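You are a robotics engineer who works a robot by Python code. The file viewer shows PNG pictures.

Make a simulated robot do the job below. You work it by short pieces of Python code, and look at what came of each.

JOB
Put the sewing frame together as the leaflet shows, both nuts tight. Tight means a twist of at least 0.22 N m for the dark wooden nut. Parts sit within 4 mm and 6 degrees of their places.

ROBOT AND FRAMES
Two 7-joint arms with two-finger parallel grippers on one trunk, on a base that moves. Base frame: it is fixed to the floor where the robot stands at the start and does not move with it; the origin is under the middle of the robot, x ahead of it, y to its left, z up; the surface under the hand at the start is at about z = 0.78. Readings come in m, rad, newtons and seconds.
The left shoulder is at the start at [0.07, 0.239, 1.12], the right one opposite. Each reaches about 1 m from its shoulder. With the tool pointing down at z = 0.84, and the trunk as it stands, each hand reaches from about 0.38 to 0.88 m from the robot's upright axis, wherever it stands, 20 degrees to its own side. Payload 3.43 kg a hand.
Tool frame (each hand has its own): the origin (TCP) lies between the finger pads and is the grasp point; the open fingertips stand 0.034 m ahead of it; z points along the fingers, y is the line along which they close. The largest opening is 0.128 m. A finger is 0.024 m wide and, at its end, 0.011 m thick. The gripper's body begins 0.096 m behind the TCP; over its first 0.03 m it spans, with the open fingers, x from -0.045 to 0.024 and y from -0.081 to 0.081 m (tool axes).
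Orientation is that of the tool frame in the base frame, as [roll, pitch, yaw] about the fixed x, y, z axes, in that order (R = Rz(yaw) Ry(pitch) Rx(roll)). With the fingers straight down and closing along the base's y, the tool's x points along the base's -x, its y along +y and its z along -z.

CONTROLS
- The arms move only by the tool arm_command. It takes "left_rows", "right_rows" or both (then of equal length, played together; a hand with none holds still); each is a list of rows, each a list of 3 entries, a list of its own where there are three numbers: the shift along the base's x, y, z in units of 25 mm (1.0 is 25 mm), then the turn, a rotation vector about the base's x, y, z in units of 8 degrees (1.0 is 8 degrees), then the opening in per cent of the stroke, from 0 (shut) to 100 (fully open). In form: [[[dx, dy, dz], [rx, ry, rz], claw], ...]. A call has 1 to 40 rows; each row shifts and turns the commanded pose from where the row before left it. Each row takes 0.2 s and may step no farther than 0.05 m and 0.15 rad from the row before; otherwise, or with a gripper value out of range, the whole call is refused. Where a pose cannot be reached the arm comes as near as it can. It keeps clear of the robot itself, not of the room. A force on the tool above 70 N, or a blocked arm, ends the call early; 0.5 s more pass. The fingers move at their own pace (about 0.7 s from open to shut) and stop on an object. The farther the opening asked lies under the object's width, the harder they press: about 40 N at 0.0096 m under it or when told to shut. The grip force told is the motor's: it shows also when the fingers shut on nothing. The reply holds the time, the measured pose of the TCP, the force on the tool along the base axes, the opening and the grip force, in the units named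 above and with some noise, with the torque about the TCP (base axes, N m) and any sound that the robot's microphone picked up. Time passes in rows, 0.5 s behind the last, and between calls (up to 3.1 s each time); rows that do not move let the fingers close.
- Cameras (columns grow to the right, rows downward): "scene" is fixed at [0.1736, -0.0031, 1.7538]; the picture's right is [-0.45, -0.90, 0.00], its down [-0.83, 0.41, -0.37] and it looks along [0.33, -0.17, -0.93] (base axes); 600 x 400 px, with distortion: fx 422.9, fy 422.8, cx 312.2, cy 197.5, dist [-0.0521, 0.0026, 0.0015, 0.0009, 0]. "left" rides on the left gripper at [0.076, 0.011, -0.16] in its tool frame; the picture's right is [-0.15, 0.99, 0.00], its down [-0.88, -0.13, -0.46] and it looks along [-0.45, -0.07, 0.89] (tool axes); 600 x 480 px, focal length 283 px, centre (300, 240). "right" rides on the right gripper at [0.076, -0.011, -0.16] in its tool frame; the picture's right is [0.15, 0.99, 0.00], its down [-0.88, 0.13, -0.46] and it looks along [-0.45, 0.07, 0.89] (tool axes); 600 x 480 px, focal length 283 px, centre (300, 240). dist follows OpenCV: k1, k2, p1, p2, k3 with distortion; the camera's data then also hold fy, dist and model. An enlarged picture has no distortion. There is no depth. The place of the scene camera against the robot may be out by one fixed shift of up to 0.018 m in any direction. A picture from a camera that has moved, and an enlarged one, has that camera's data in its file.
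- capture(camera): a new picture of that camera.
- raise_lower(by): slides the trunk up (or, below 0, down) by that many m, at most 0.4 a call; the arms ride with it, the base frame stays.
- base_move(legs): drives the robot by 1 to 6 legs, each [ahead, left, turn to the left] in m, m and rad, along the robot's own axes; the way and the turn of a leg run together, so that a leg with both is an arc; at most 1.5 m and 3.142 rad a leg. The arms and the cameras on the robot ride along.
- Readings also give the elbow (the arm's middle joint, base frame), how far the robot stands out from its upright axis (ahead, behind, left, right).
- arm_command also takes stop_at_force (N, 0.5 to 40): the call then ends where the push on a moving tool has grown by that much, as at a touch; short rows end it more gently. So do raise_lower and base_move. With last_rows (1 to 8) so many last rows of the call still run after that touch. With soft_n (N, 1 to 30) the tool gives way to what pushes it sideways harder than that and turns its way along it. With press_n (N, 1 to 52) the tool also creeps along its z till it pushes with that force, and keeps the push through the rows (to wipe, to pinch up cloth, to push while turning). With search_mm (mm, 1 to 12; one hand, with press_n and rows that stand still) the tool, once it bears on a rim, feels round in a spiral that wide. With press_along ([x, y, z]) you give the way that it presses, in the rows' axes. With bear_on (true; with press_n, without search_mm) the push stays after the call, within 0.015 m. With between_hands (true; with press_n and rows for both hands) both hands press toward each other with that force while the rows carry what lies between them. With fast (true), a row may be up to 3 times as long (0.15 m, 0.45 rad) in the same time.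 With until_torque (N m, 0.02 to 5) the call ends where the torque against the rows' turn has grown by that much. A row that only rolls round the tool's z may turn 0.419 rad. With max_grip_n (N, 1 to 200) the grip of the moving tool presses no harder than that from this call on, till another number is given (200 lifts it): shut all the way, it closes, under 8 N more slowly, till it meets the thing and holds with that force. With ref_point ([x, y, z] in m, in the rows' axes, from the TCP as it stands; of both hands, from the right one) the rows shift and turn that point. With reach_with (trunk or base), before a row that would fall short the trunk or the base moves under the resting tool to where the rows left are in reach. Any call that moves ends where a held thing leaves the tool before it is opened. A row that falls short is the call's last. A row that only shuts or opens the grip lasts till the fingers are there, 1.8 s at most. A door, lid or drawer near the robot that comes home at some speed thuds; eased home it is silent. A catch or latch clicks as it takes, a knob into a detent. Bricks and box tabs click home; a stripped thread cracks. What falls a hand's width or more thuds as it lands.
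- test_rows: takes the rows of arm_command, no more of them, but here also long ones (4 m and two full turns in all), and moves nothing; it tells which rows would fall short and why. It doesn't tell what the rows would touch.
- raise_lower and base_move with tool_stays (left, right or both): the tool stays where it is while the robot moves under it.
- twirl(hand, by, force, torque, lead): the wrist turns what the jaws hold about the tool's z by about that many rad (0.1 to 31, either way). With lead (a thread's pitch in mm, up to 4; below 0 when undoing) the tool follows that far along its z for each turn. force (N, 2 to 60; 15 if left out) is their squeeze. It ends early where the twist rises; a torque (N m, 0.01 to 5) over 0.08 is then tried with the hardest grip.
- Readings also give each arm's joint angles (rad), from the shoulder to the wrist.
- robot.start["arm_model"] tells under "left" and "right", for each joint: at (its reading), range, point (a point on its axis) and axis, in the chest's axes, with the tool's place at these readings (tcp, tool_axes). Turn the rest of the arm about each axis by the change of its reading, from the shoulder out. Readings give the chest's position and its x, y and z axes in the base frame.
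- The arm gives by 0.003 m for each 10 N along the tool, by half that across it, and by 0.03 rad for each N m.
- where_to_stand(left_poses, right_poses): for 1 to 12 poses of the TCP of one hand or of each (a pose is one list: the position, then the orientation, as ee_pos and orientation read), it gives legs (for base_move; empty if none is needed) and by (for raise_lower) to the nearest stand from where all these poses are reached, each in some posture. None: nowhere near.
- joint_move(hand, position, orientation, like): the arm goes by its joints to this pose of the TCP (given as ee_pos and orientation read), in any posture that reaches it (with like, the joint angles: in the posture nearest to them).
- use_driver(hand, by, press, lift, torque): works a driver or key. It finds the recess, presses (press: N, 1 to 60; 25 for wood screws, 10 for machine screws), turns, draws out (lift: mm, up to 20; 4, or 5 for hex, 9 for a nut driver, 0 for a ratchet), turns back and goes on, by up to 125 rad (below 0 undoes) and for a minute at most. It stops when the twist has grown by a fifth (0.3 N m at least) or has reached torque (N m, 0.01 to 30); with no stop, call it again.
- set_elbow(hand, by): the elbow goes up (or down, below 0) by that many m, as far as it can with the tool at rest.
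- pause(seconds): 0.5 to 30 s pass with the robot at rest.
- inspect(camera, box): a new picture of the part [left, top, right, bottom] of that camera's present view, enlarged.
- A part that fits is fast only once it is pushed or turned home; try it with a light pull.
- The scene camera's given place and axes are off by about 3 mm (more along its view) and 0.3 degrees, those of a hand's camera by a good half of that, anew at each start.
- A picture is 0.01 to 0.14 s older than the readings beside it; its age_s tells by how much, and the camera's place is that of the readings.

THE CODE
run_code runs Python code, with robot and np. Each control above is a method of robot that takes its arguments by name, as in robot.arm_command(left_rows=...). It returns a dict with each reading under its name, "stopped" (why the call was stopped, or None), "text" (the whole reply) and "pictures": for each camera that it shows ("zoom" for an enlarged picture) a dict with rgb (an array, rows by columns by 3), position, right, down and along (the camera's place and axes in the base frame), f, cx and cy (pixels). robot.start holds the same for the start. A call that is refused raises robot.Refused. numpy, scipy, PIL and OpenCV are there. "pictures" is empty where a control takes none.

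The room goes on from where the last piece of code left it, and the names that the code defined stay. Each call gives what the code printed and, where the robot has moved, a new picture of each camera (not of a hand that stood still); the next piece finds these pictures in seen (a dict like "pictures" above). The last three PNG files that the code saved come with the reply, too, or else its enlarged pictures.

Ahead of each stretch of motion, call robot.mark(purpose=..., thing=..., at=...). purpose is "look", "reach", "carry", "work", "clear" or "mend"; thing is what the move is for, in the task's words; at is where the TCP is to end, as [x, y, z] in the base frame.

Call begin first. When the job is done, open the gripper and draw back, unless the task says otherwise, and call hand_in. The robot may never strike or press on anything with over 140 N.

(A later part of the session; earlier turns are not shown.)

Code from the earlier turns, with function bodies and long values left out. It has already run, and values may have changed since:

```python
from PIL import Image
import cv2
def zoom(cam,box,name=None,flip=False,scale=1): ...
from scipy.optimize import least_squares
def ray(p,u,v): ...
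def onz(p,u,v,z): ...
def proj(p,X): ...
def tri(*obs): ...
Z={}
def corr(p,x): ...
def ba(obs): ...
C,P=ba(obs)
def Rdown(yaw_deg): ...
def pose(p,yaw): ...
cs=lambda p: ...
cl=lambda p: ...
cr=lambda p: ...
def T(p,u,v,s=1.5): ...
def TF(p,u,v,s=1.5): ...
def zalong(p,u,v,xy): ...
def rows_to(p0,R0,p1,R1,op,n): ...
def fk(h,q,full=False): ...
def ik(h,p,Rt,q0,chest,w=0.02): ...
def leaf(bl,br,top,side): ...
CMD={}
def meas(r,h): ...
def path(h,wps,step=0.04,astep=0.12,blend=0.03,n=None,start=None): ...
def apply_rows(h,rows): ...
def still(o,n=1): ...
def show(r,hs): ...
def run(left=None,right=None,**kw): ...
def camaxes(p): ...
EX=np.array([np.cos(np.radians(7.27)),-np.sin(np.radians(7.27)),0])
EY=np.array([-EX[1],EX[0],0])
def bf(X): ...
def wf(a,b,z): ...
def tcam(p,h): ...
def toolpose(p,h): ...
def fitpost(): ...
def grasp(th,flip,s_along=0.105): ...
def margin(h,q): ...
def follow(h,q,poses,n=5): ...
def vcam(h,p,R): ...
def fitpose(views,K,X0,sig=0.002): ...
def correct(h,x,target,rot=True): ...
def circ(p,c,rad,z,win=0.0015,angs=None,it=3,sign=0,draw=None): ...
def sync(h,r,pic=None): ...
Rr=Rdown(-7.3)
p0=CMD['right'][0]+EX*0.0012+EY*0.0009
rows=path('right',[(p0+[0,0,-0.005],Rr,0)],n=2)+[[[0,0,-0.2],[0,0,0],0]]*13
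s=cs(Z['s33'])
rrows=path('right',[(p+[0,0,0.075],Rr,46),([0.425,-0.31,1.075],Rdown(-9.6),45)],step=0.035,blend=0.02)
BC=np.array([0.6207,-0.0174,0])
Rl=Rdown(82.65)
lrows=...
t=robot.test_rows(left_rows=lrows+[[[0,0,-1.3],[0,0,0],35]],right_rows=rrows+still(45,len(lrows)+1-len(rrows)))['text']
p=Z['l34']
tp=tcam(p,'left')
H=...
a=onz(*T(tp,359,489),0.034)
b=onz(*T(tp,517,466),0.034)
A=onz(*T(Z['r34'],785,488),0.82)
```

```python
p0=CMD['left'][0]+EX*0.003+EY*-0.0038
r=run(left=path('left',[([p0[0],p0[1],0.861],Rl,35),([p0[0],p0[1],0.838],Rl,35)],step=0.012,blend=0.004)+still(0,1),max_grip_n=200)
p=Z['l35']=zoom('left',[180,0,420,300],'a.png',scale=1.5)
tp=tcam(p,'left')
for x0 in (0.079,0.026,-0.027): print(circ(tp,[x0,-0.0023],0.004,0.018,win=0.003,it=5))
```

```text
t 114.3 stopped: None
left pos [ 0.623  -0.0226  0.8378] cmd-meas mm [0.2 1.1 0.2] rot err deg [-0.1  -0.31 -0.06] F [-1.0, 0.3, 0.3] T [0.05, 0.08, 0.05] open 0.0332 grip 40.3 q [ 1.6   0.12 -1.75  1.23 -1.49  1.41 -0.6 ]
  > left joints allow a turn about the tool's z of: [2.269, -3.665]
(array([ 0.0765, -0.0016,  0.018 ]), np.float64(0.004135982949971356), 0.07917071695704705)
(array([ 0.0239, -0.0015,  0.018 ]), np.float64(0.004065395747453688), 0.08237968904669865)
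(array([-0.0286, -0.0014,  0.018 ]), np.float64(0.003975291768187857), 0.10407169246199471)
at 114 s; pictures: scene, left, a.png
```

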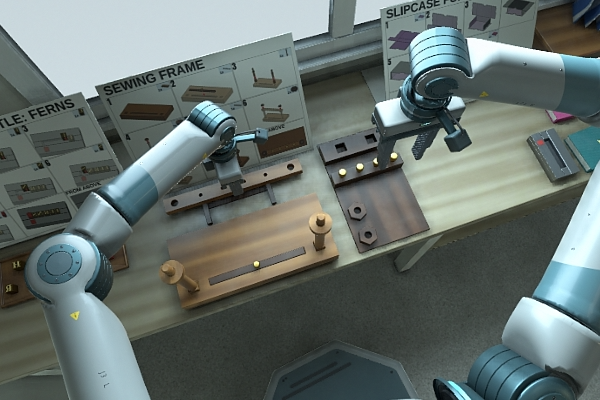

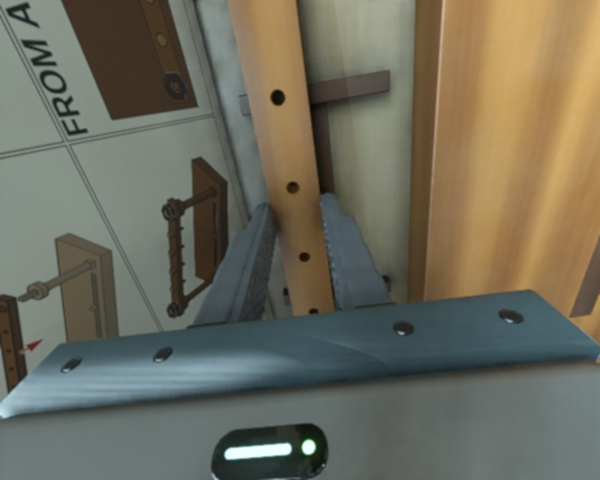

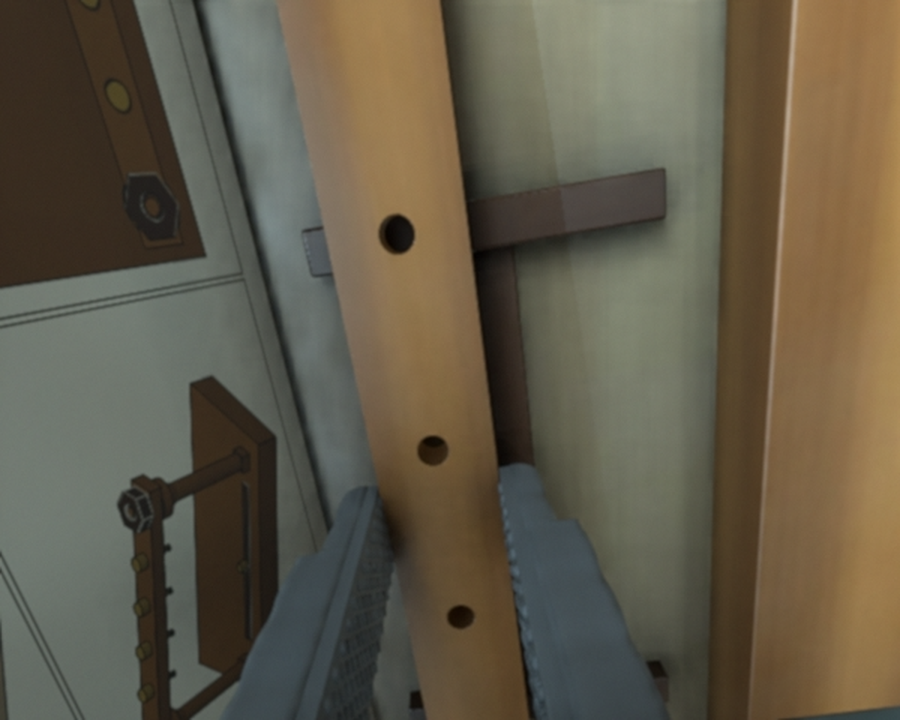

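```python
p0=CMD['left'][0];Rl2=Rdown(82.7);TG=np.array([0.4143,0.0058,0])
rows=path('left',[(p0+[-0.002,0,0.05],Rl,0),([0.56,-0.012,1.03,],Rl,0),([0.49,-0.004,1.088],Rl2,0),(TG+[0,0,1.088],Rl2,0),(TG+[0,0,1.058],Rl2,0)],step=0.028,blend=0.02)
t=robot.test_rows(left_rows=rows+[[[0,0,-1.6],[0,0,0],0]])['text'];print(len(rows),t)
if 'every row' in t:
    robot.mark(purpose='carry',thing='crossbar onto both posts',at=[0.4143,0.0058,1.018])
    r=run(left=rows)
    Z['s36L']=zoom('scene',[135,240,201,290],'a.png',scale=1.5)
    Z['s36R']=zoom('scene',[290,192,356,242],'b.png',scale=1.5)
    Z['r36']=zoom('right',[470,110,600,214],'c.png',scale=1.5)
```

```text
16 every row is in reach
t 118.0 stopped: None
left pos [0.4131 0.0049 1.062 ] cmd-meas mm [ 1.2  0.9 -4. ] rot err deg [-0.1  -0.31 -0.01] F [0.3, 0.5, -1.4] T [0.03, -0.02, -0.01] open 0.0332 grip 40.7 q [ 1.97  0.32 -1.56  1.93 -1.16  1.56 -0.09]
  > left joints allow a turn about the tool's z of: [2.967, -4.014]
at 118 s; pictures: scene, left, a.png, b.png, c.png
```

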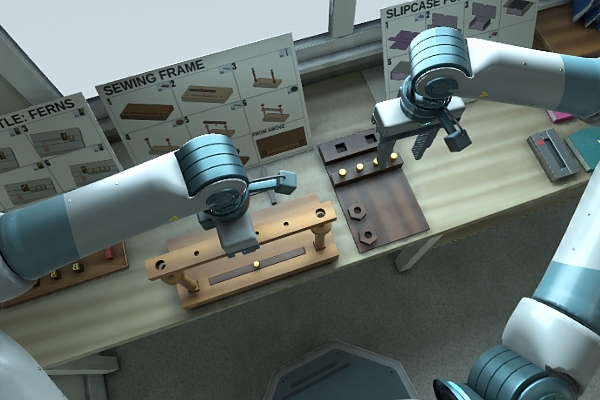

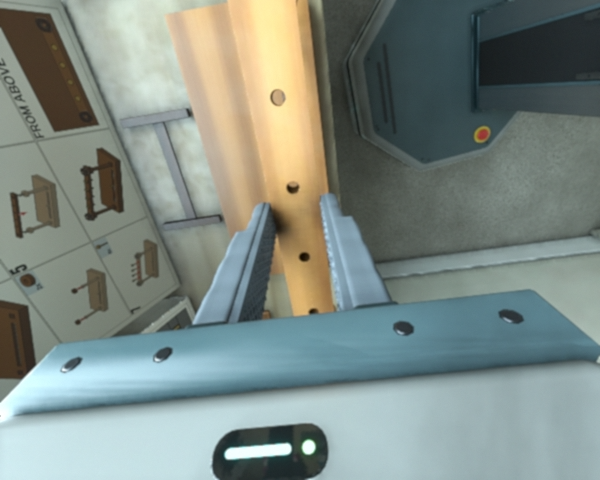

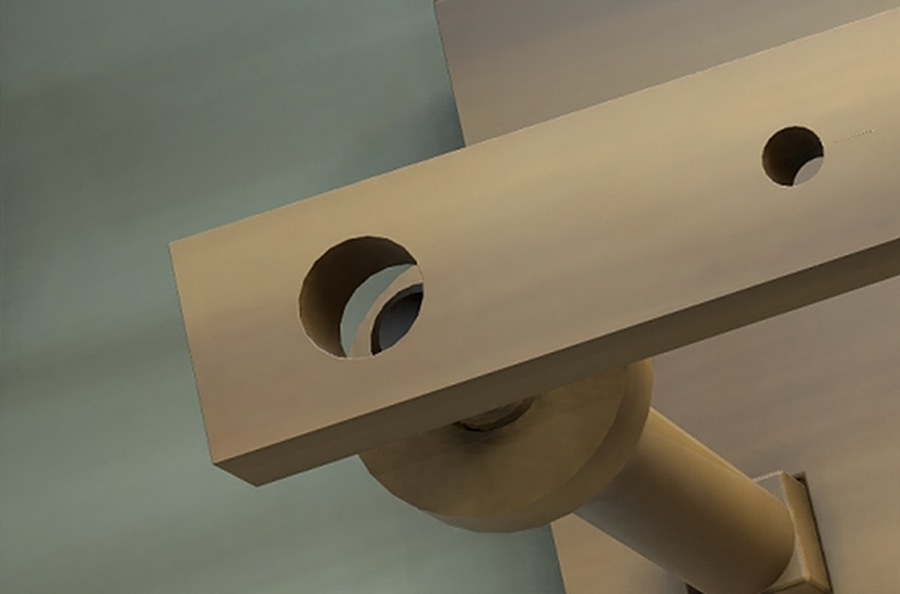

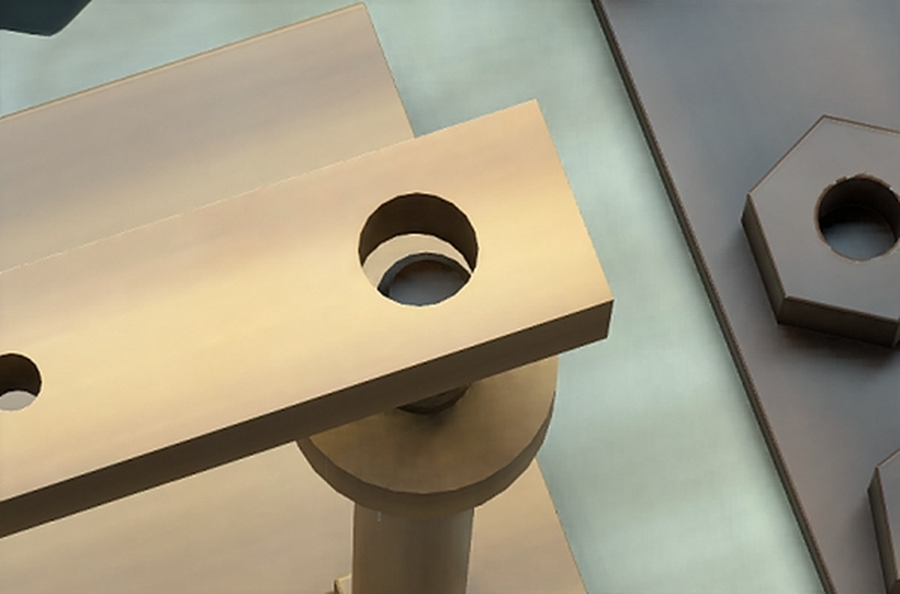

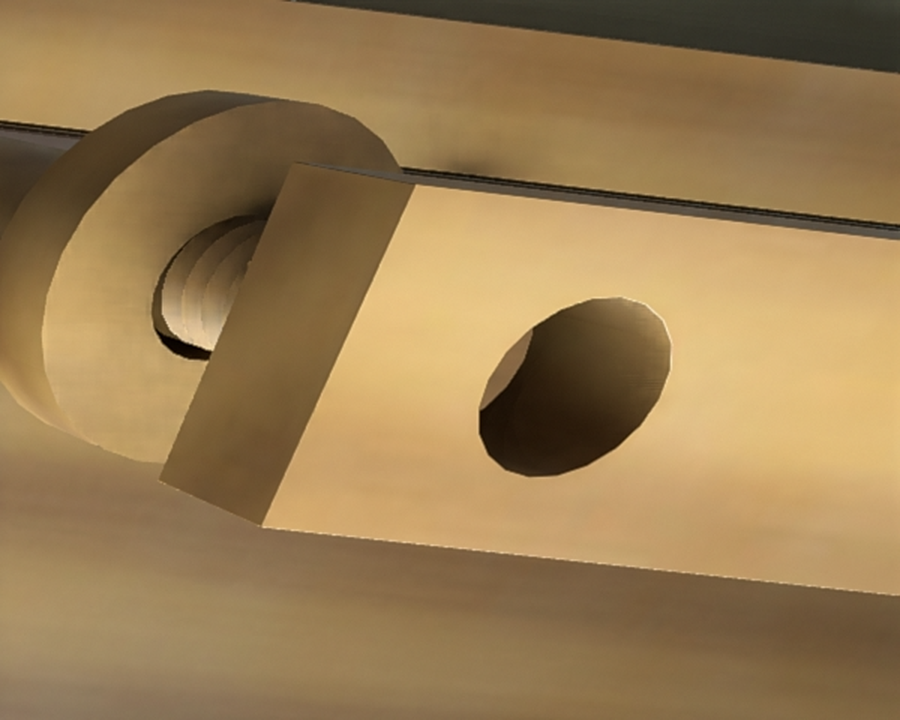

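```python
sL=cs(Z['s36L']);sR=cs(Z['s36R'])
for p_,n,uv,a in ((sL,'L',(420,325),np.arange(20,130,5)),(sR,'R',(424,298),np.arange(-70,40,5))):
    print(n,'post top',bf(circ(p_,onz(*T(p_,*uv),1.0173),0.006,1.0173,angs=a,win=0.0012)[0]))
Xp,e=tri(T(cs(Z['s19']),429,132),T(Z['r34'],675,127));print('post R tri',bf(Xp),e)
Xh,e=tri(T(sR,419,249),T(Z['r36'],575,387));print('hole R tri',bf(Xh),e)
for z in (1.040,1.043,1.046):
    a=circ(sL,onz(*T(sL,362,297),z),0.009,z);b=circ(sR,onz(*T(sR,419,249),z),0.009,z)
    print(z,bf(a[0]),bf(b[0]),round(a[1],5),round(b[1],5),np.linalg.norm(a[0]-b[0]))
a=circ(cs(Z['s_board']),P['barLhole'],0.009,0.82,win=0.002);print(a)
print(np.linalg.norm(a[0]-onz(*T(cs(Z['s11a']),105,120),0.82)))
```

```text
L post top [   2.1  147.  1017.3]
R post top [  -0.3 -143.6 1017.3]
post R tri [   0.1 -143.7 1016.4] [0.15, 0.15]
hole R tri [   1.4 -142.6 1036.1] [0.48, 0.48]
1.04 [   0.8  145.4 1040. ] [   0.6 -142.  1040. ] 0.00885 0.00887 0.28733975978699183
1.043 [  -0.2  144.6 1043. ] [  -0.4 -141.6 1043. ] 0.00881 0.00883 0.28611552404023094
1.046 [  -1.2  143.7 1046. ] [  -1.4 -141.2 1046. ] 0.00878 0.00879 0.2848909247750745
(array([0.6388, 0.1249, 0.82  ]), np.float64(0.008786109079168106), 0.2079706236443749)
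0.2870560679699011
at 118 s; pictures: none, as the robot has not moved
```

```python
def overlay(p,circs,name,scale=1.5):
    im=np.array(Image.fromarray(p['rgb']).resize((int(p['rgb'].shape[1]*scale),int(p['rgb'].shape[0]*scale)),Image.LANCZOS))
    for c,rad in circs:
        for a in np.radians(np.arange(0,360,10)):
            u,v=proj(p,np.array(c)+[rad*np.cos(a),rad*np.sin(a),0])[0]*scale
            cv2.circle(im,(int(round(u)),int(round(v))),1,(255,0,0),-1)
    Image.fromarray(im).save(name)
overlay(sL,[(wf(0.0006,0.1444,1.0173),0.006),(wf(0.0006,0.1444,0.9838),0.0213)],'a.png')
for uv in [(381,347),(391,315),(421,293)]: print(bf(onz(*T(sL,*uv),1.0173)))
print(bf(circ(sL,wf(0.0006,0.1444,1.0173),0.006,1.0173,angs=np.arange(20,110,5),win=0.0005)[0]))
```

```text
[  -0.1  150.3 1017.3]
[   4.2  147.9 1017.3]
[   6.   143.1 1017.3]
[   2.   146.1 1017.3]
at 118 s; pictures: a.png
```

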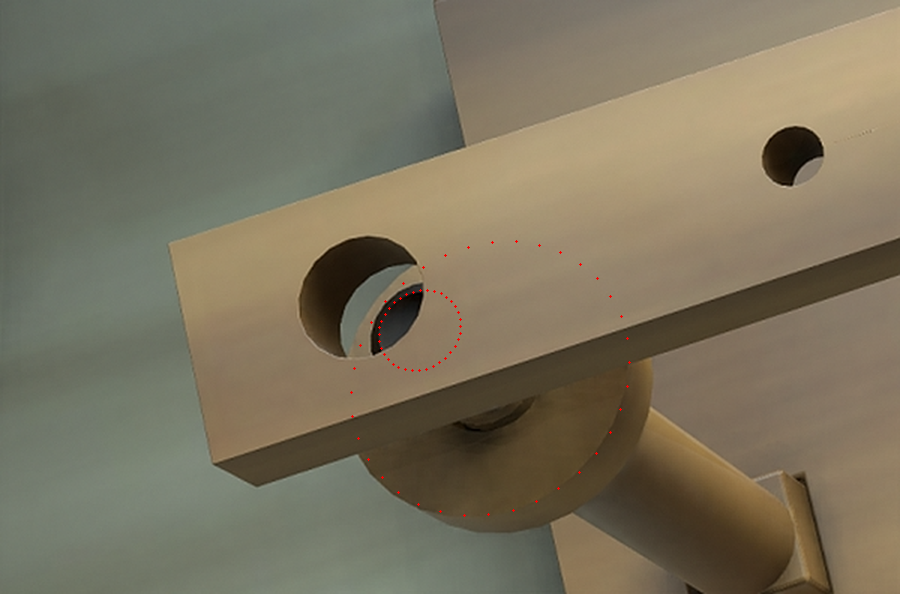

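```python
p0=CMD['left'][0]+EX*-0.0009+EY*-0.0013
rows=path('left',[(p0+[0,0,-0.002],Rl2,0)],n=2)+[[[0,0,-0.16],[0,0,0],0]]*12
r=run(left=rows,stop_at_force=7)
Z['s37L']=zoom('scene',[135,240,201,290],'a.png',scale=1.5)
Z['s37R']=zoom('scene',[290,192,356,242],'b.png',scale=1.5)
Z['r37']=zoom('right',[450,110,580,214],'c.png',scale=1.5)
```

```text
t 121.1 stopped: stopped in row 13 (left hand): the force on the tool changed by as much as was asked; the commanded pose now lies on the row's line, as far along as the tool got
left pos [0.4126 0.0047 1.0249] cmd-meas mm [0. 0. 0.] rot err deg [0. 0. 0.] F [1.2, 0.1, -0.3] T [-0.01, 0.02, 0.01] open 0.0332 grip 40.1 q [ 1.92  0.32 -1.59  1.97 -1.23  1.53 -0.06]
  > left joints allow a turn about the tool's z of: [2.967, -3.84]
  > stopped in row 13 (left hand): the force on the tool changed by as much as was asked; the commanded pose now lies on the row's line, as far along as the tool got
at 121 s; pictures: scene, left, a.png, b.png, c.png
```

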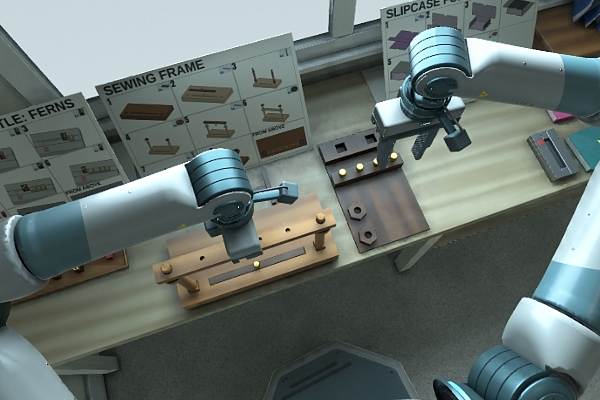

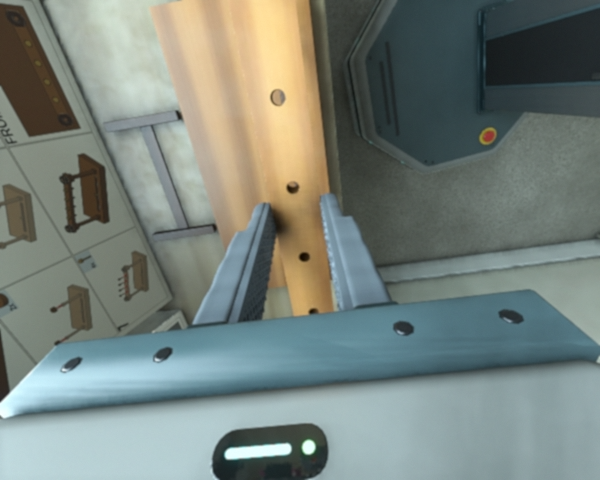

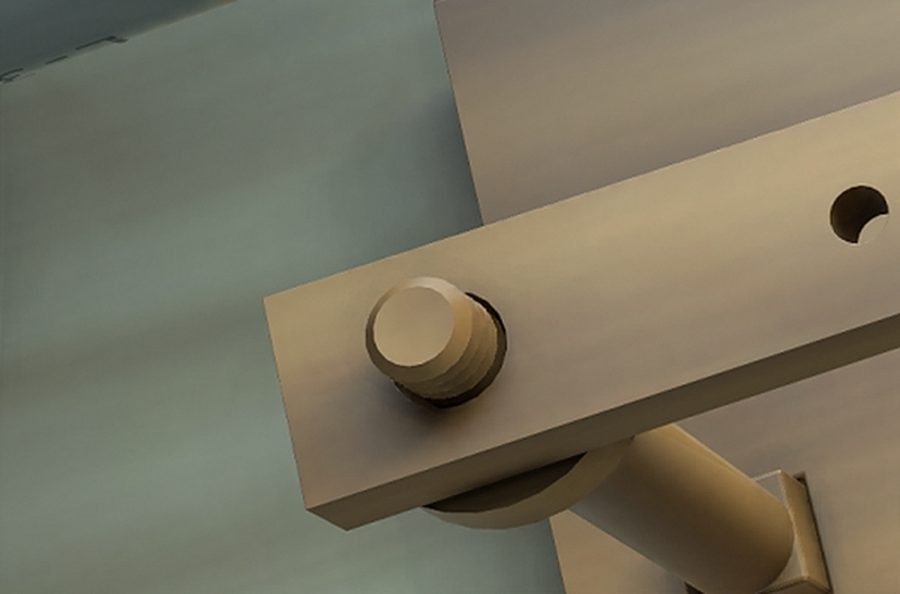

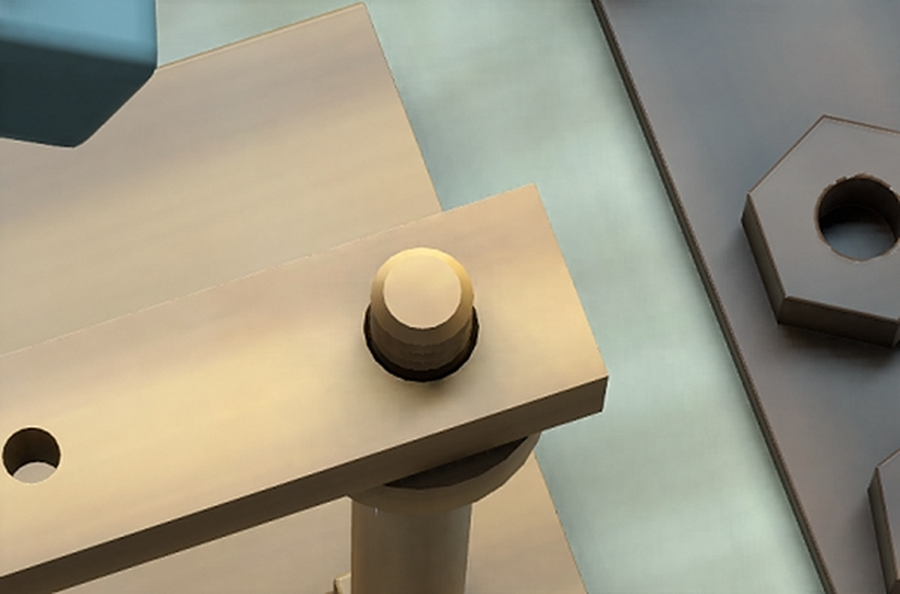

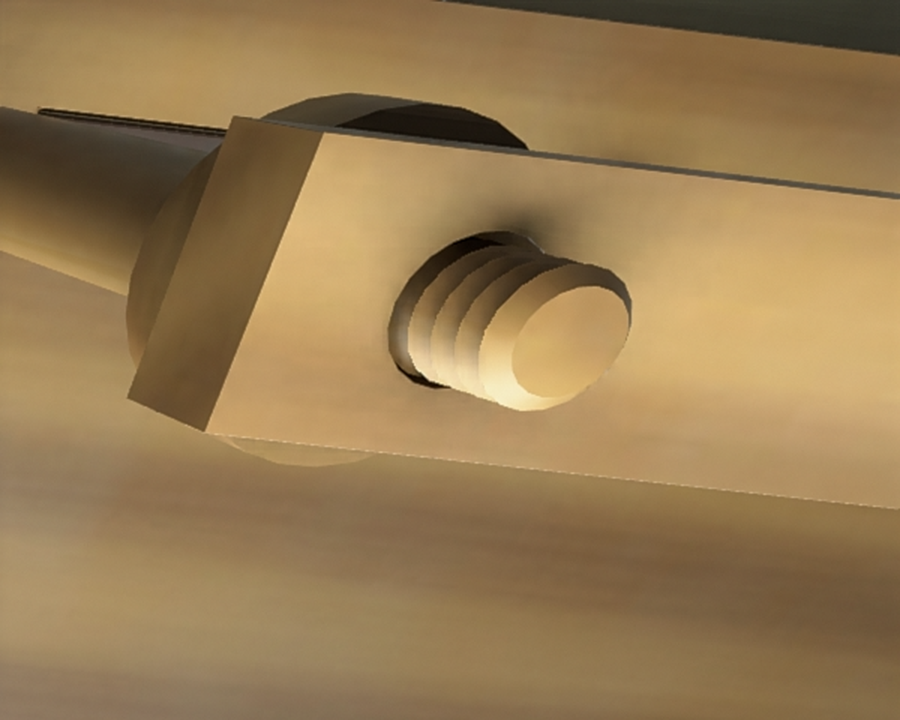

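```python
robot.mark(purpose='clear',thing='crossbar',at=[0.42,0.39,1.04])
r=run(left=[[[0,0,-0.04],[0,0,0],0]]+still(42,1))
p=CMD['left'][0]
lrows=path('left',[(p+[0,0.003,0.065],Rl2,42),([0.42,0.2,1.09],Rdown(40),42),([0.42,0.39,1.04],Rdown(-7.3),42)],step=0.04,blend=0.025)
NB=np.array([0.4310,-0.2565,0]);RnB=Rdown(-9.6)
rrows=path('right',[(NB+[0,-0.01,0.95],RnB,46),(NB+[0,0,0.868],RnB,46)],step=0.03,blend=0.02)
t=robot.test_rows(left_rows=lrows,right_rows=rrows+still(46,len(lrows)-len(rrows)))['text'];print(len(lrows),len(rrows),t)
if 'every row' in t:
    robot.mark(purpose='reach',thing='first nut',at=[0.431,-0.2565,0.8345])
    r=run(left=lrows,right=rrows)
    p=Z['r38']=zoom('right',[230,150,370,262],'a.png',scale=1.5)
    tp=tcam(p,'right');sync('right',r,p)
    Z['l38']=zoom('left',[0,200,160,328],'b.png',scale=1.5)
```

```text
t 121.7 stopped: None
left pos [0.4129 0.0037 1.0244] cmd-meas mm [-0.3  1.  -0.5] rot err deg [-0. -0. -0.] F [-0.3, 0.2, -0.2] T [0.0, 0.04, 0.03] open 0.0542 grip 0.1 q [ 1.92  0.32 -1.59  1.97 -1.23  1.53 -0.06]
  > left joints allow a turn about the tool's z of: [2.967, -3.84]
16 9 every row is in reach
t 126.4 stopped: None
left pos [0.4187 0.3885 1.0387] cmd-meas mm [1.3 1.5 1.3] rot err deg [ 0.32 -0.5   0.07] F [-0.8, 0.0, 0.3] T [-0.01, -0.04, 0.0] open 0.0542 grip 0.0 q [ 1.79  1.18 -1.4   2.06 -1.31  1.86 -2.35]
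right pos [ 0.4302 -0.2551  0.8669] cmd-meas mm [ 0.8 -1.4  1.1] rot err deg [0.2  0.31 0.  ] F [0.7, -0.9, 0.5] T [0.02, 0.0, 0.03] open 0.0586 grip 0.1 q [ 1.7   0.92 -1.81  2.19 -1.59  1.42 -1.71]
  > left joints allow a turn about the tool's z of: [0.698, -5.411]
  > right joints allow a turn about the tool's z of: [4.712, -1.222]
sync right [ 0.1  2.5 -1.1] [-0.23 -0.33 -0.06]
at 126 s; pictures: scene, right, left, a.png, b.png
```

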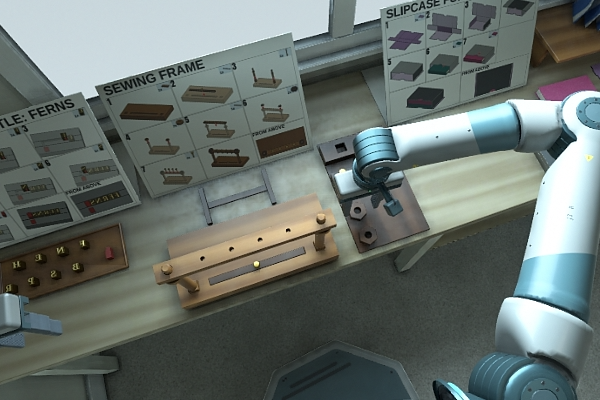

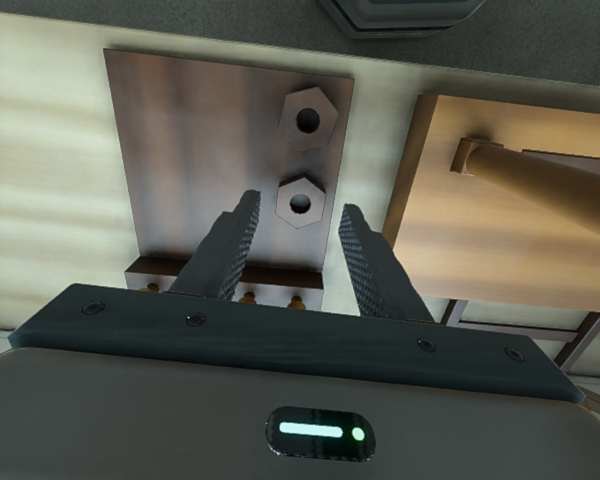

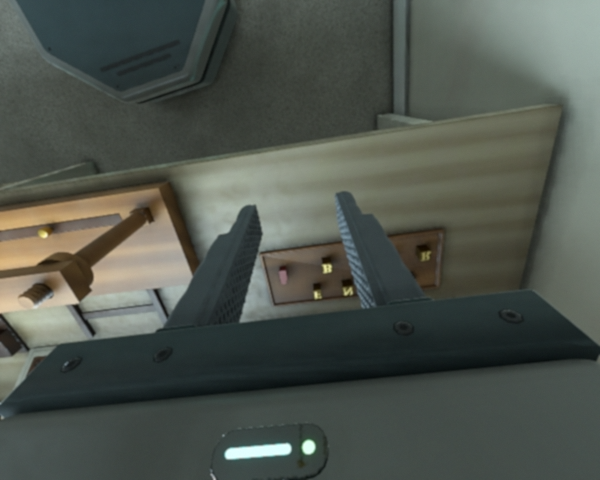

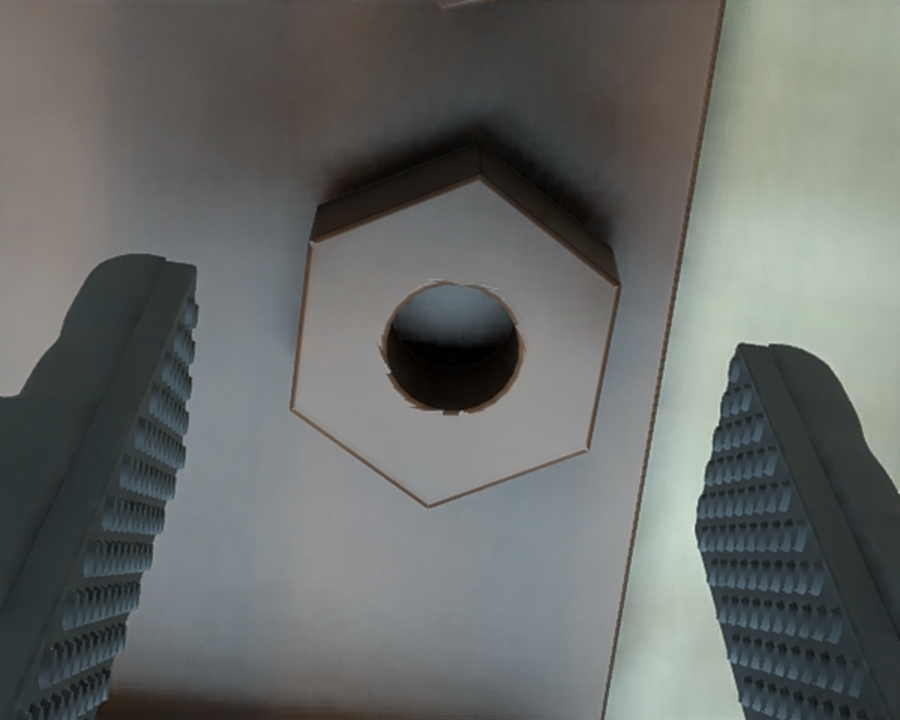

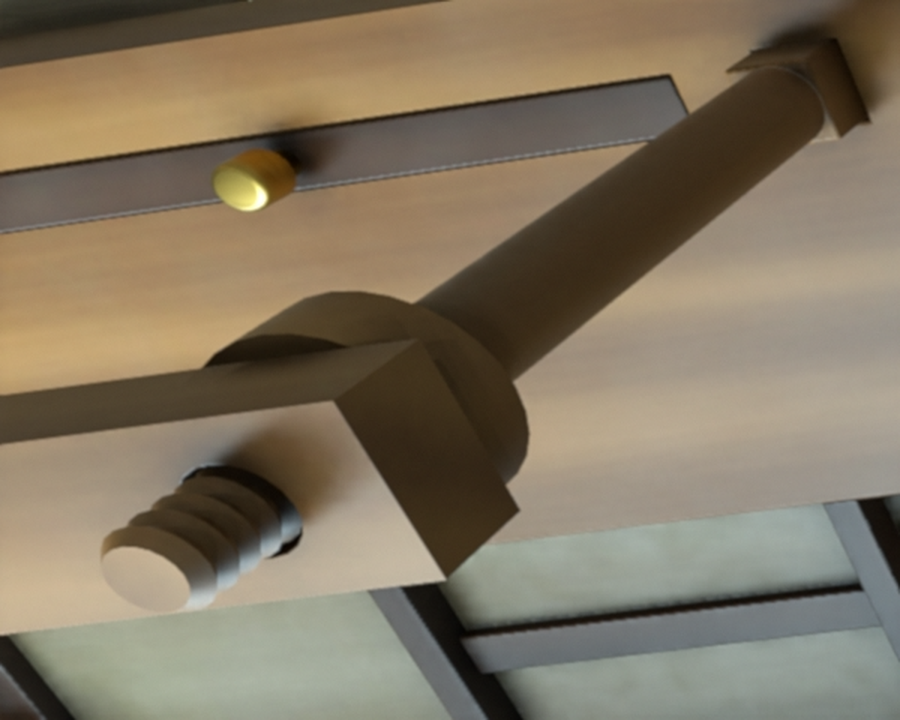

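```python
def hexfit(tp,cn,zt):
    X=np.array([onz(*T(tp,*uv),zt) for uv in cn]);c=X.mean(0);d=X-c
    return c,np.linalg.norm(d,axis=1).mean(),np.degrees(np.angle(np.mean(np.exp(6j*np.arctan2(d[:,1],d[:,0]))))/6)
zt=CMD['right'][0][2]-0.8115
c,rad,ang=hexfit(tp,[(480,178),(621,285),(588,451),(429,508),(290,409),(310,241)],zt);print(c,rad,ang)
print('bottom',zalong(*T(tp,479,144),onz(*T(tp,480,178),zt)[:2]), circ(tp,c,0.008,zt,win=0.0006))
print('post L top',tri(T(cs(Z['s37L']),413,326),T(Z['l38'],145,579)))
print('post L top on z',bf(onz(*T(cs(Z['s37L']),413,326),1.0173)),'R',bf(onz(*T(cs(Z['s37R']),422,291),1.0173)))
```

```text
[-0.0013  0.001   0.0554] 0.022152451999882795 -0.1206500902166661
bottom [0.0206 0.0011 0.0721] (array([-0.0014,  0.0009,  0.0554]), np.float64(0.008847260013759862), 0.06229698013914247)
post L top (array([0.4298, 0.1523, 1.0186]), [1.54, 1.54])
post L top on z [   1.5  145.2 1017.3] R [   1.6 -143.3 1017.3]
at 126 s; pictures: none, as the robot has not moved
```

```python
p0=CMD['right'][0]+EX*0.0013+EY*0.0006
r=run(right=path('right',[([p0[0],p0[1],0.8340],RnB,38)],step=0.02)+still(0,1))
if 0.035<r['right_opening']<0.041:
    p=zoom('right',[230,160,370,272],'b.png',scale=1.5);tp=tcam(p,'right')
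    print('nut in hand',circ(tp,[0,0.0004],0.0085,0.0225,win=0.001))
    p0=CMD['right'][0]
    rows=path('right',[(p0+[0,-0.003,0.12],RnB,0),([0.433,-0.25,1.09],RnB,0),([0.431,0.12,1.092],RnB,0),([0.430,0.1545,1.086],RnB,0),([0.430,0.1545,1.063],RnB,0)],step=0.036,blend=0.025)
    t=robot.test_rows(right_rows=rows)['text'];print(len(rows),t)
    if 'every row' in t:
        robot.mark(purpose='carry',thing='first nut onto the left post',at=[0.430,0.1545,1.053])
        r=run(right=rows)
        p=Z['r39']=zoom('right',[250,150,350,255],'a.png',scale=1.5)
        Z['s39']=zoom('scene',[135,240,201,290],'b.png',scale=1.5)
        Z['l39']=zoom('left',[0,250,100,330],'c.png',scale=1.5)
        tp=tcam(p,'right');print(toolpose(p,'right')[0])
```

```text
t 127.9 stopped: None
right pos [ 0.4297 -0.2547  0.8348] cmd-meas mm [ 2.7  1.1 -0.8] rot err deg [ 0.2  -0.03 -0.05] F [0.5, 0.2, 0.5] T [0.01, 0.0, -0.02] open 0.0383 grip 39.8 q [ 1.66  0.92 -1.82  2.18 -1.64  1.39 -1.71]
  > right joints allow a turn about the tool's z of: [4.712, -1.222]
nut in hand (array([0.0003, 0.0004, 0.0225]), np.float64(0.008828094723972894), 0.06256452090993604)
21 every row is in reach
t 132.6 stopped: None
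right pos [0.4278 0.1531 1.0648] cmd-meas mm [ 2.2  1.4 -1.8] rot err deg [-0.   -0.23 -0.06] F [-0.5, 0.6, -0.1] T [-0.04, 0.01, 0.0] open 0.0383 grip 40.1 q [ 2.02 -0.04 -1.61  1.55 -1.12  1.52 -1.4 ]
  > right joints allow a turn about the tool's z of: [3.84, -1.571]
[0.4285 0.153  1.0639]
at 133 s; pictures: scene, right, a.png, b.png, c.png
```

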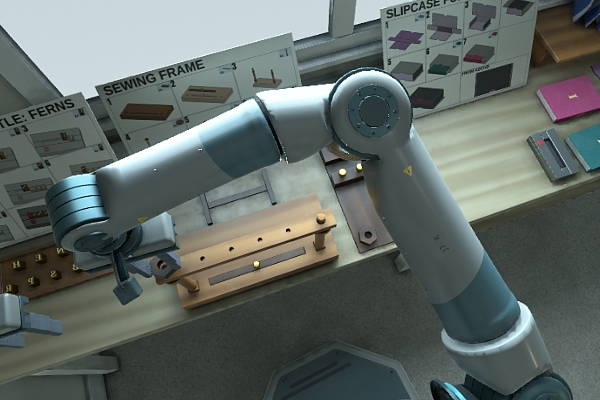

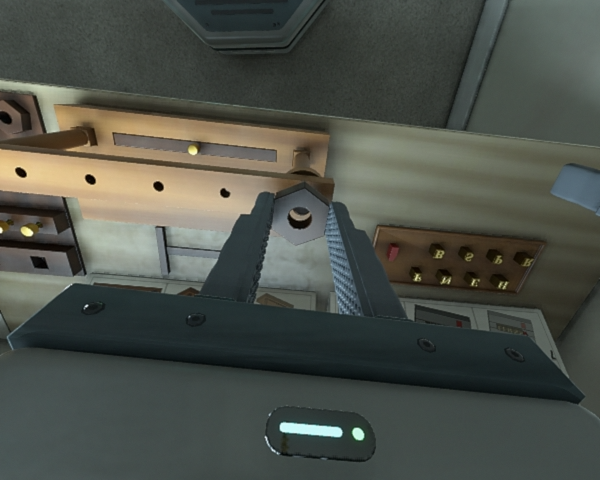

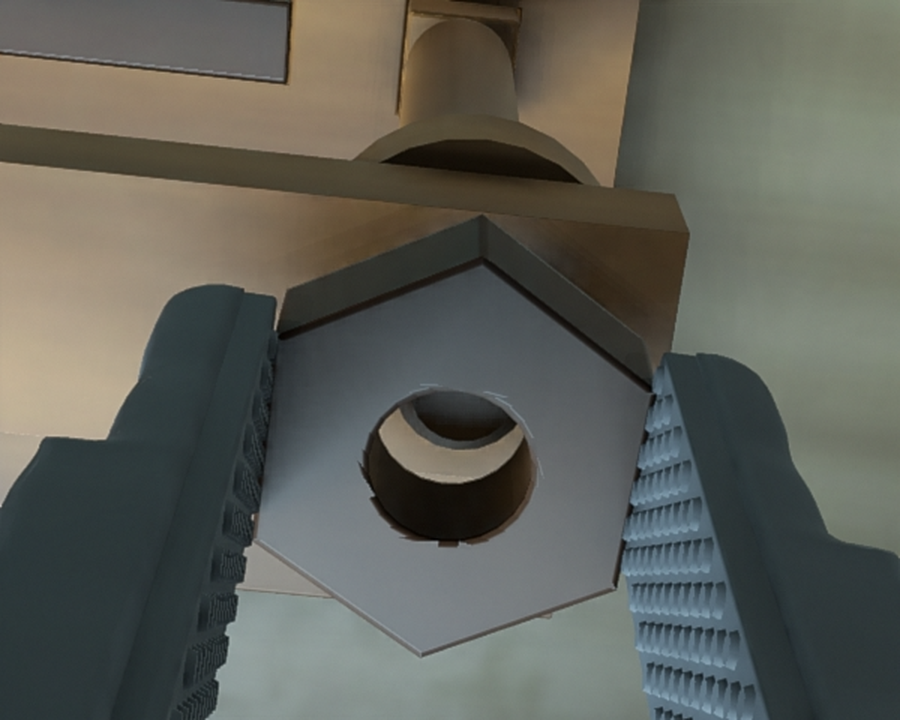

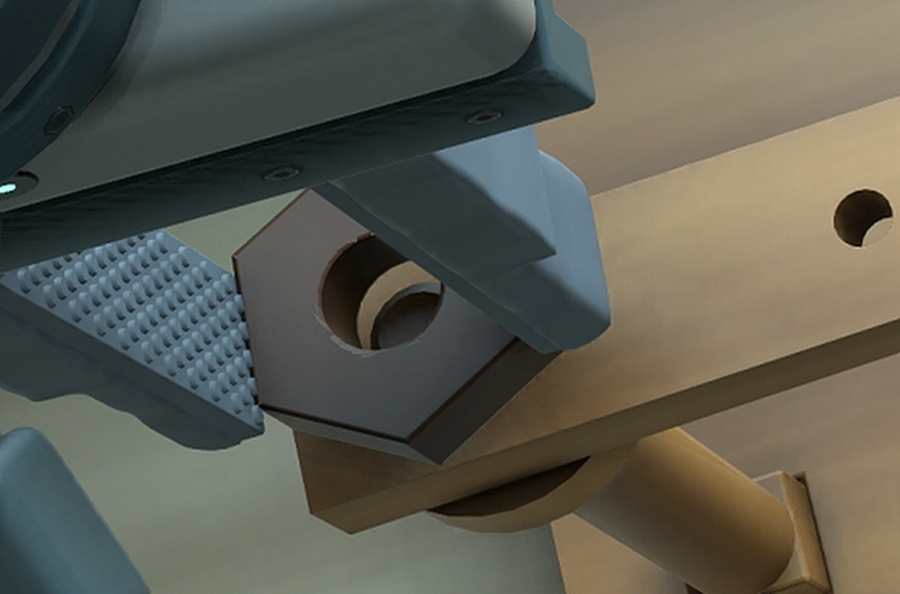

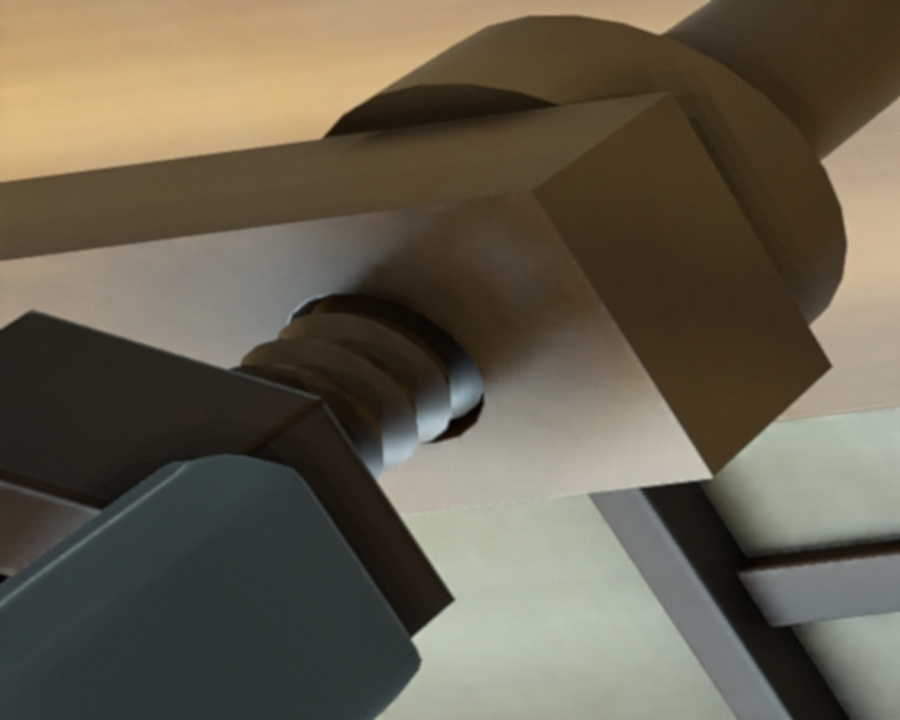

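```python
zt=1.0643-1.0173
print('nut',hexfit(tp,[(483,260),(653,394),(616,590),(422,657),(254,540),(277,339)],0.0225))
print('top',circ(tp,onz(*T(tp,466,441),zt)+[0.0059,0,0],0.0059,zt,angs=np.arange(125,236,5),win=0.0006))
s=cs(Z['s39'])
for z in (1.040,1.042): print(bf(circ(s,onz(*T(s,382,292),z),0.0085,z,angs=np.arange(60,280,5),win=0.0008)[0]))
# height of nut from the left camera
A=tri(T(s,409,443),T(Z['l39'],0,0))
```

```text
nut (array([0.0003, 0.0005, 0.0225]), np.float64(0.021977371670145032), np.float64(-0.1525841507559365))
top (array([0.0005, 0.0028, 0.047 ]), np.float64(0.007177241203023673), 0.1312249744259619)
[   0.9  142.2 1040. ]
[   0.3  141.6 1042. ]
at 133 s; pictures: none, as the robot has not moved
```

```python
def arcfit(tp,uvs,z,rad):
    X=np.array([onz(*T(tp,*uv),z)[:2] for uv in uvs])
    s=least_squares(lambda c:(np.linalg.norm(X-c,axis=1)-rad)*1000,X.mean(0)+[rad*0.7,0],x_scale=0.001);return s.x,np.round(s.fun,2)
print(arcfit(tp,[(414,405),(435,432),(466,441),(500,430),(513,419)],zt,0.00595),arcfit(tp,[(400,408),(430,441),(466,450),(505,438),(519,425)],zt+0.002,0.008))
overlay(tp,[([-0.0006,0.0022,zt],0.00595),([-0.0006,0.0022,zt+0.002],0.008)],'a.png')
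```

```text
(array([-0.0005,  0.0024]), array([ 0.18, -0.02, -0.11, -0.04,  0.22])) (array([-0.0003,  0.0022]), array([-0.03, -0.01,  0.03,  0.02, -0.05]))
at 133 s; pictures: a.png
```

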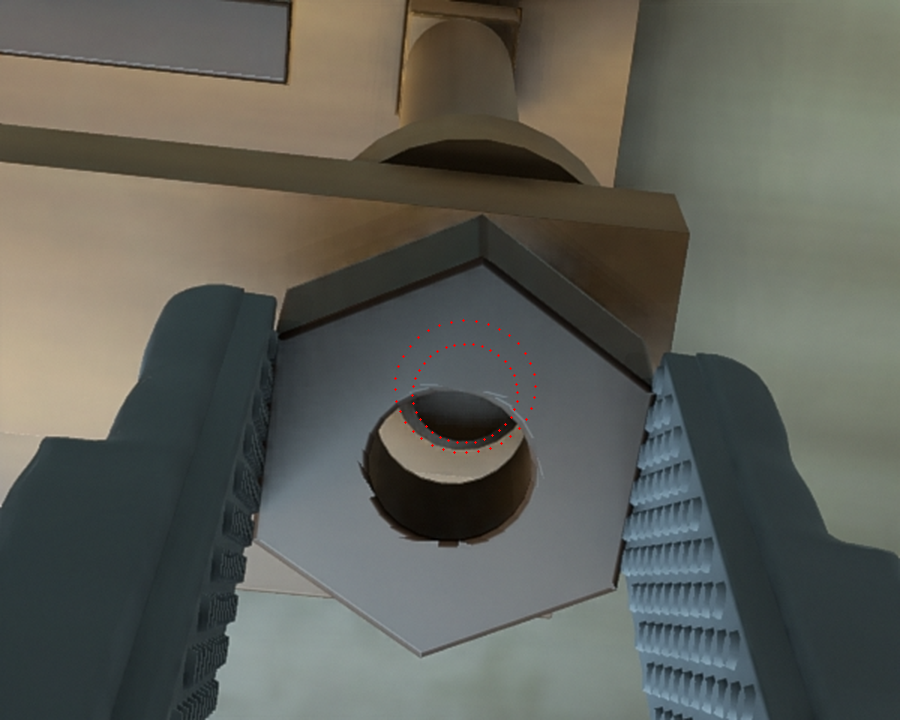

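```python
p0=CMD['right'][0]+RnB.apply([-0.0007,0.0019,0])
rows=path('right',[(p0+[0,0,-0.003],RnB,0)],n=2)+[[[0,0,-0.08],[0,0,0],0]]*9
r=run(right=rows,stop_at_force=4)
p=Z['r40']=zoom('right',[250,150,350,255],'a.png',scale=1.5)
Z['l40']=zoom('left',[0,250,100,330],'c.png',scale=1.5)
print(toolpose(p,'right')[0])
```

```text
t 134.2 stopped: stopped in row 5 (right hand): the force on the tool changed by as much as was asked; the commanded pose now lies on the row's line, as far along as the tool got
right pos [0.4312 0.1539 1.06  ] cmd-meas mm [0. 0. 0.] rot err deg [0. 0. 0.] F [-0.7, -0.8, 0.9] T [-0.13, 0.03, -0.04] open 0.0383 grip 39.7 q [ 2.02 -0.05 -1.62  1.54 -1.12  1.52 -1.41]
  > right joints allow a turn about the tool's z of: [3.84, -1.571]
  > stopped in row 5 (right hand): the force on the tool changed by as much as was asked; the commanded pose now lies on the row's line, as far along as the tool got
[0.4309 0.1556 1.0588]
at 134 s; pictures: scene, right, a.png, c.png
```

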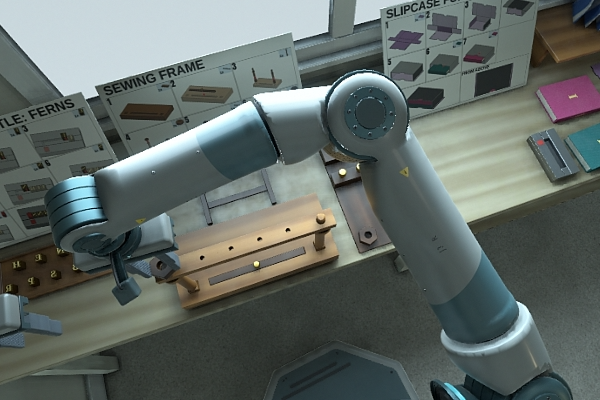

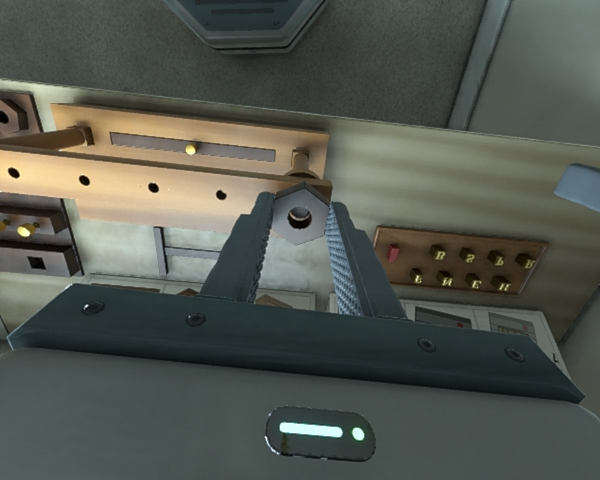

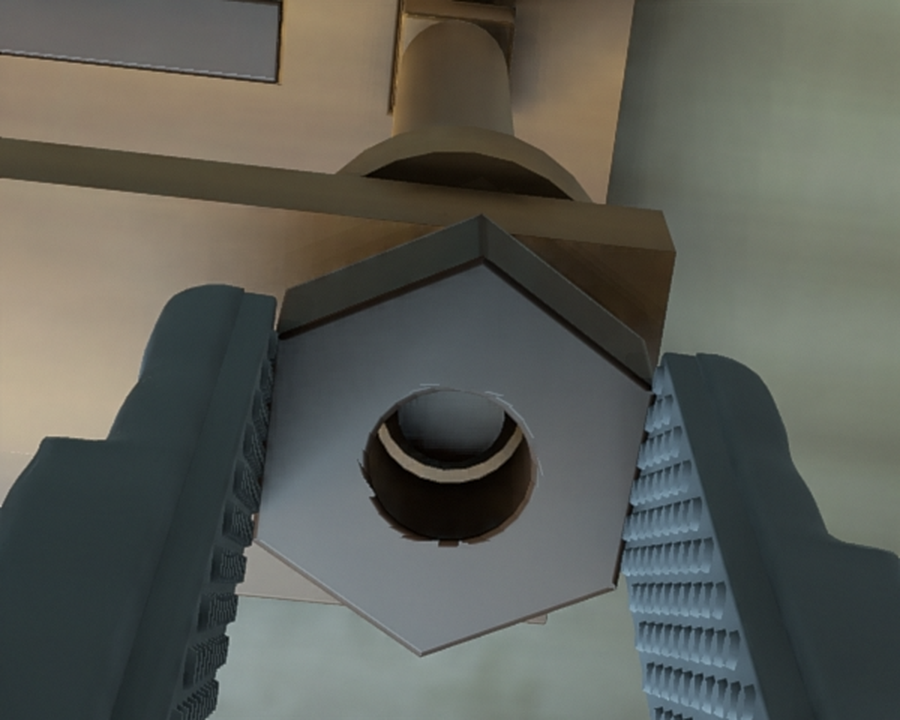

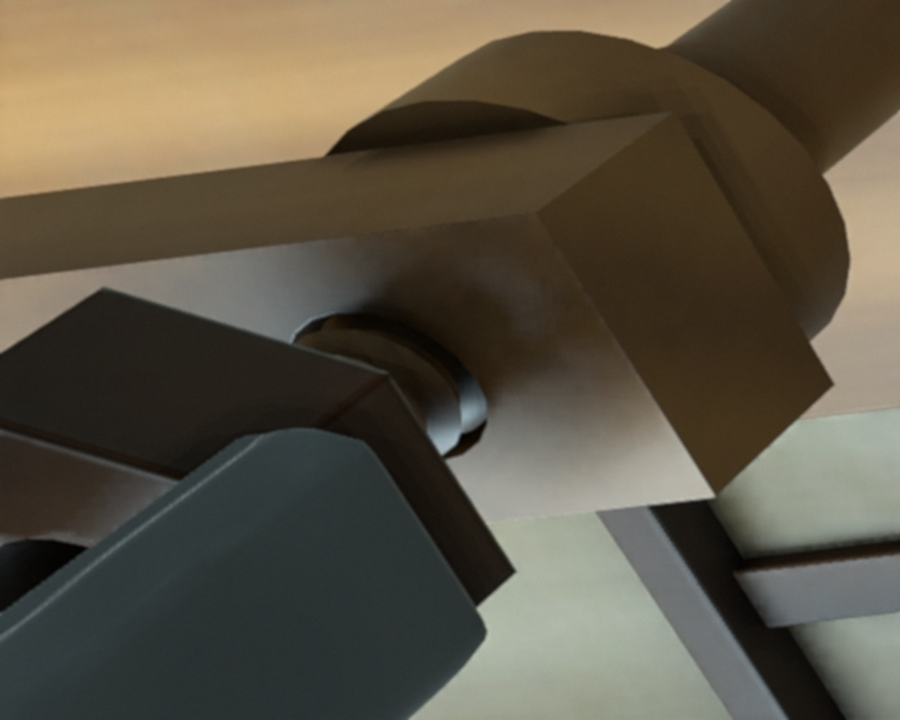

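```python
robot.mark(purpose='work',thing='screw the first nut down',at=[0.431,0.154,1.04])
def roll(h,ang,n,o):
    ax=CMD[h][1].apply([0,0,1]);return [[[0,0,0],[float(v) for v in ax*ang/n/np.radians(8)],o] for _ in range(n)]
r=run(right=roll('right',3.55,10,0),press_n=4,until_torque=0.25)
Z['l41']=zoom('left',[0,250,100,330],'c.png',scale=1.5)
p=Z['r41']=zoom('right',[250,150,350,255],'a.png',scale=1.5)
print(toolpose(p,'right')[0])
```

```text
t 137.4 stopped: None
right pos [0.4303 0.1571 1.0567] cmd-meas mm [0. 0. 0.] rot err deg [0. 0. 0.] F [0.3, -0.4, 3.3] T [0.17, -0.13, 0.01] open 0.0383 grip 40.1 q [ 2.44 -0.2  -2.15  1.54 -0.54  1.1   1.76]
  > right joints allow a turn about the tool's z of: [0.524, -5.236]
[0.4306 0.1574 1.0565]
at 137 s; pictures: scene, right, c.png, a.png
```

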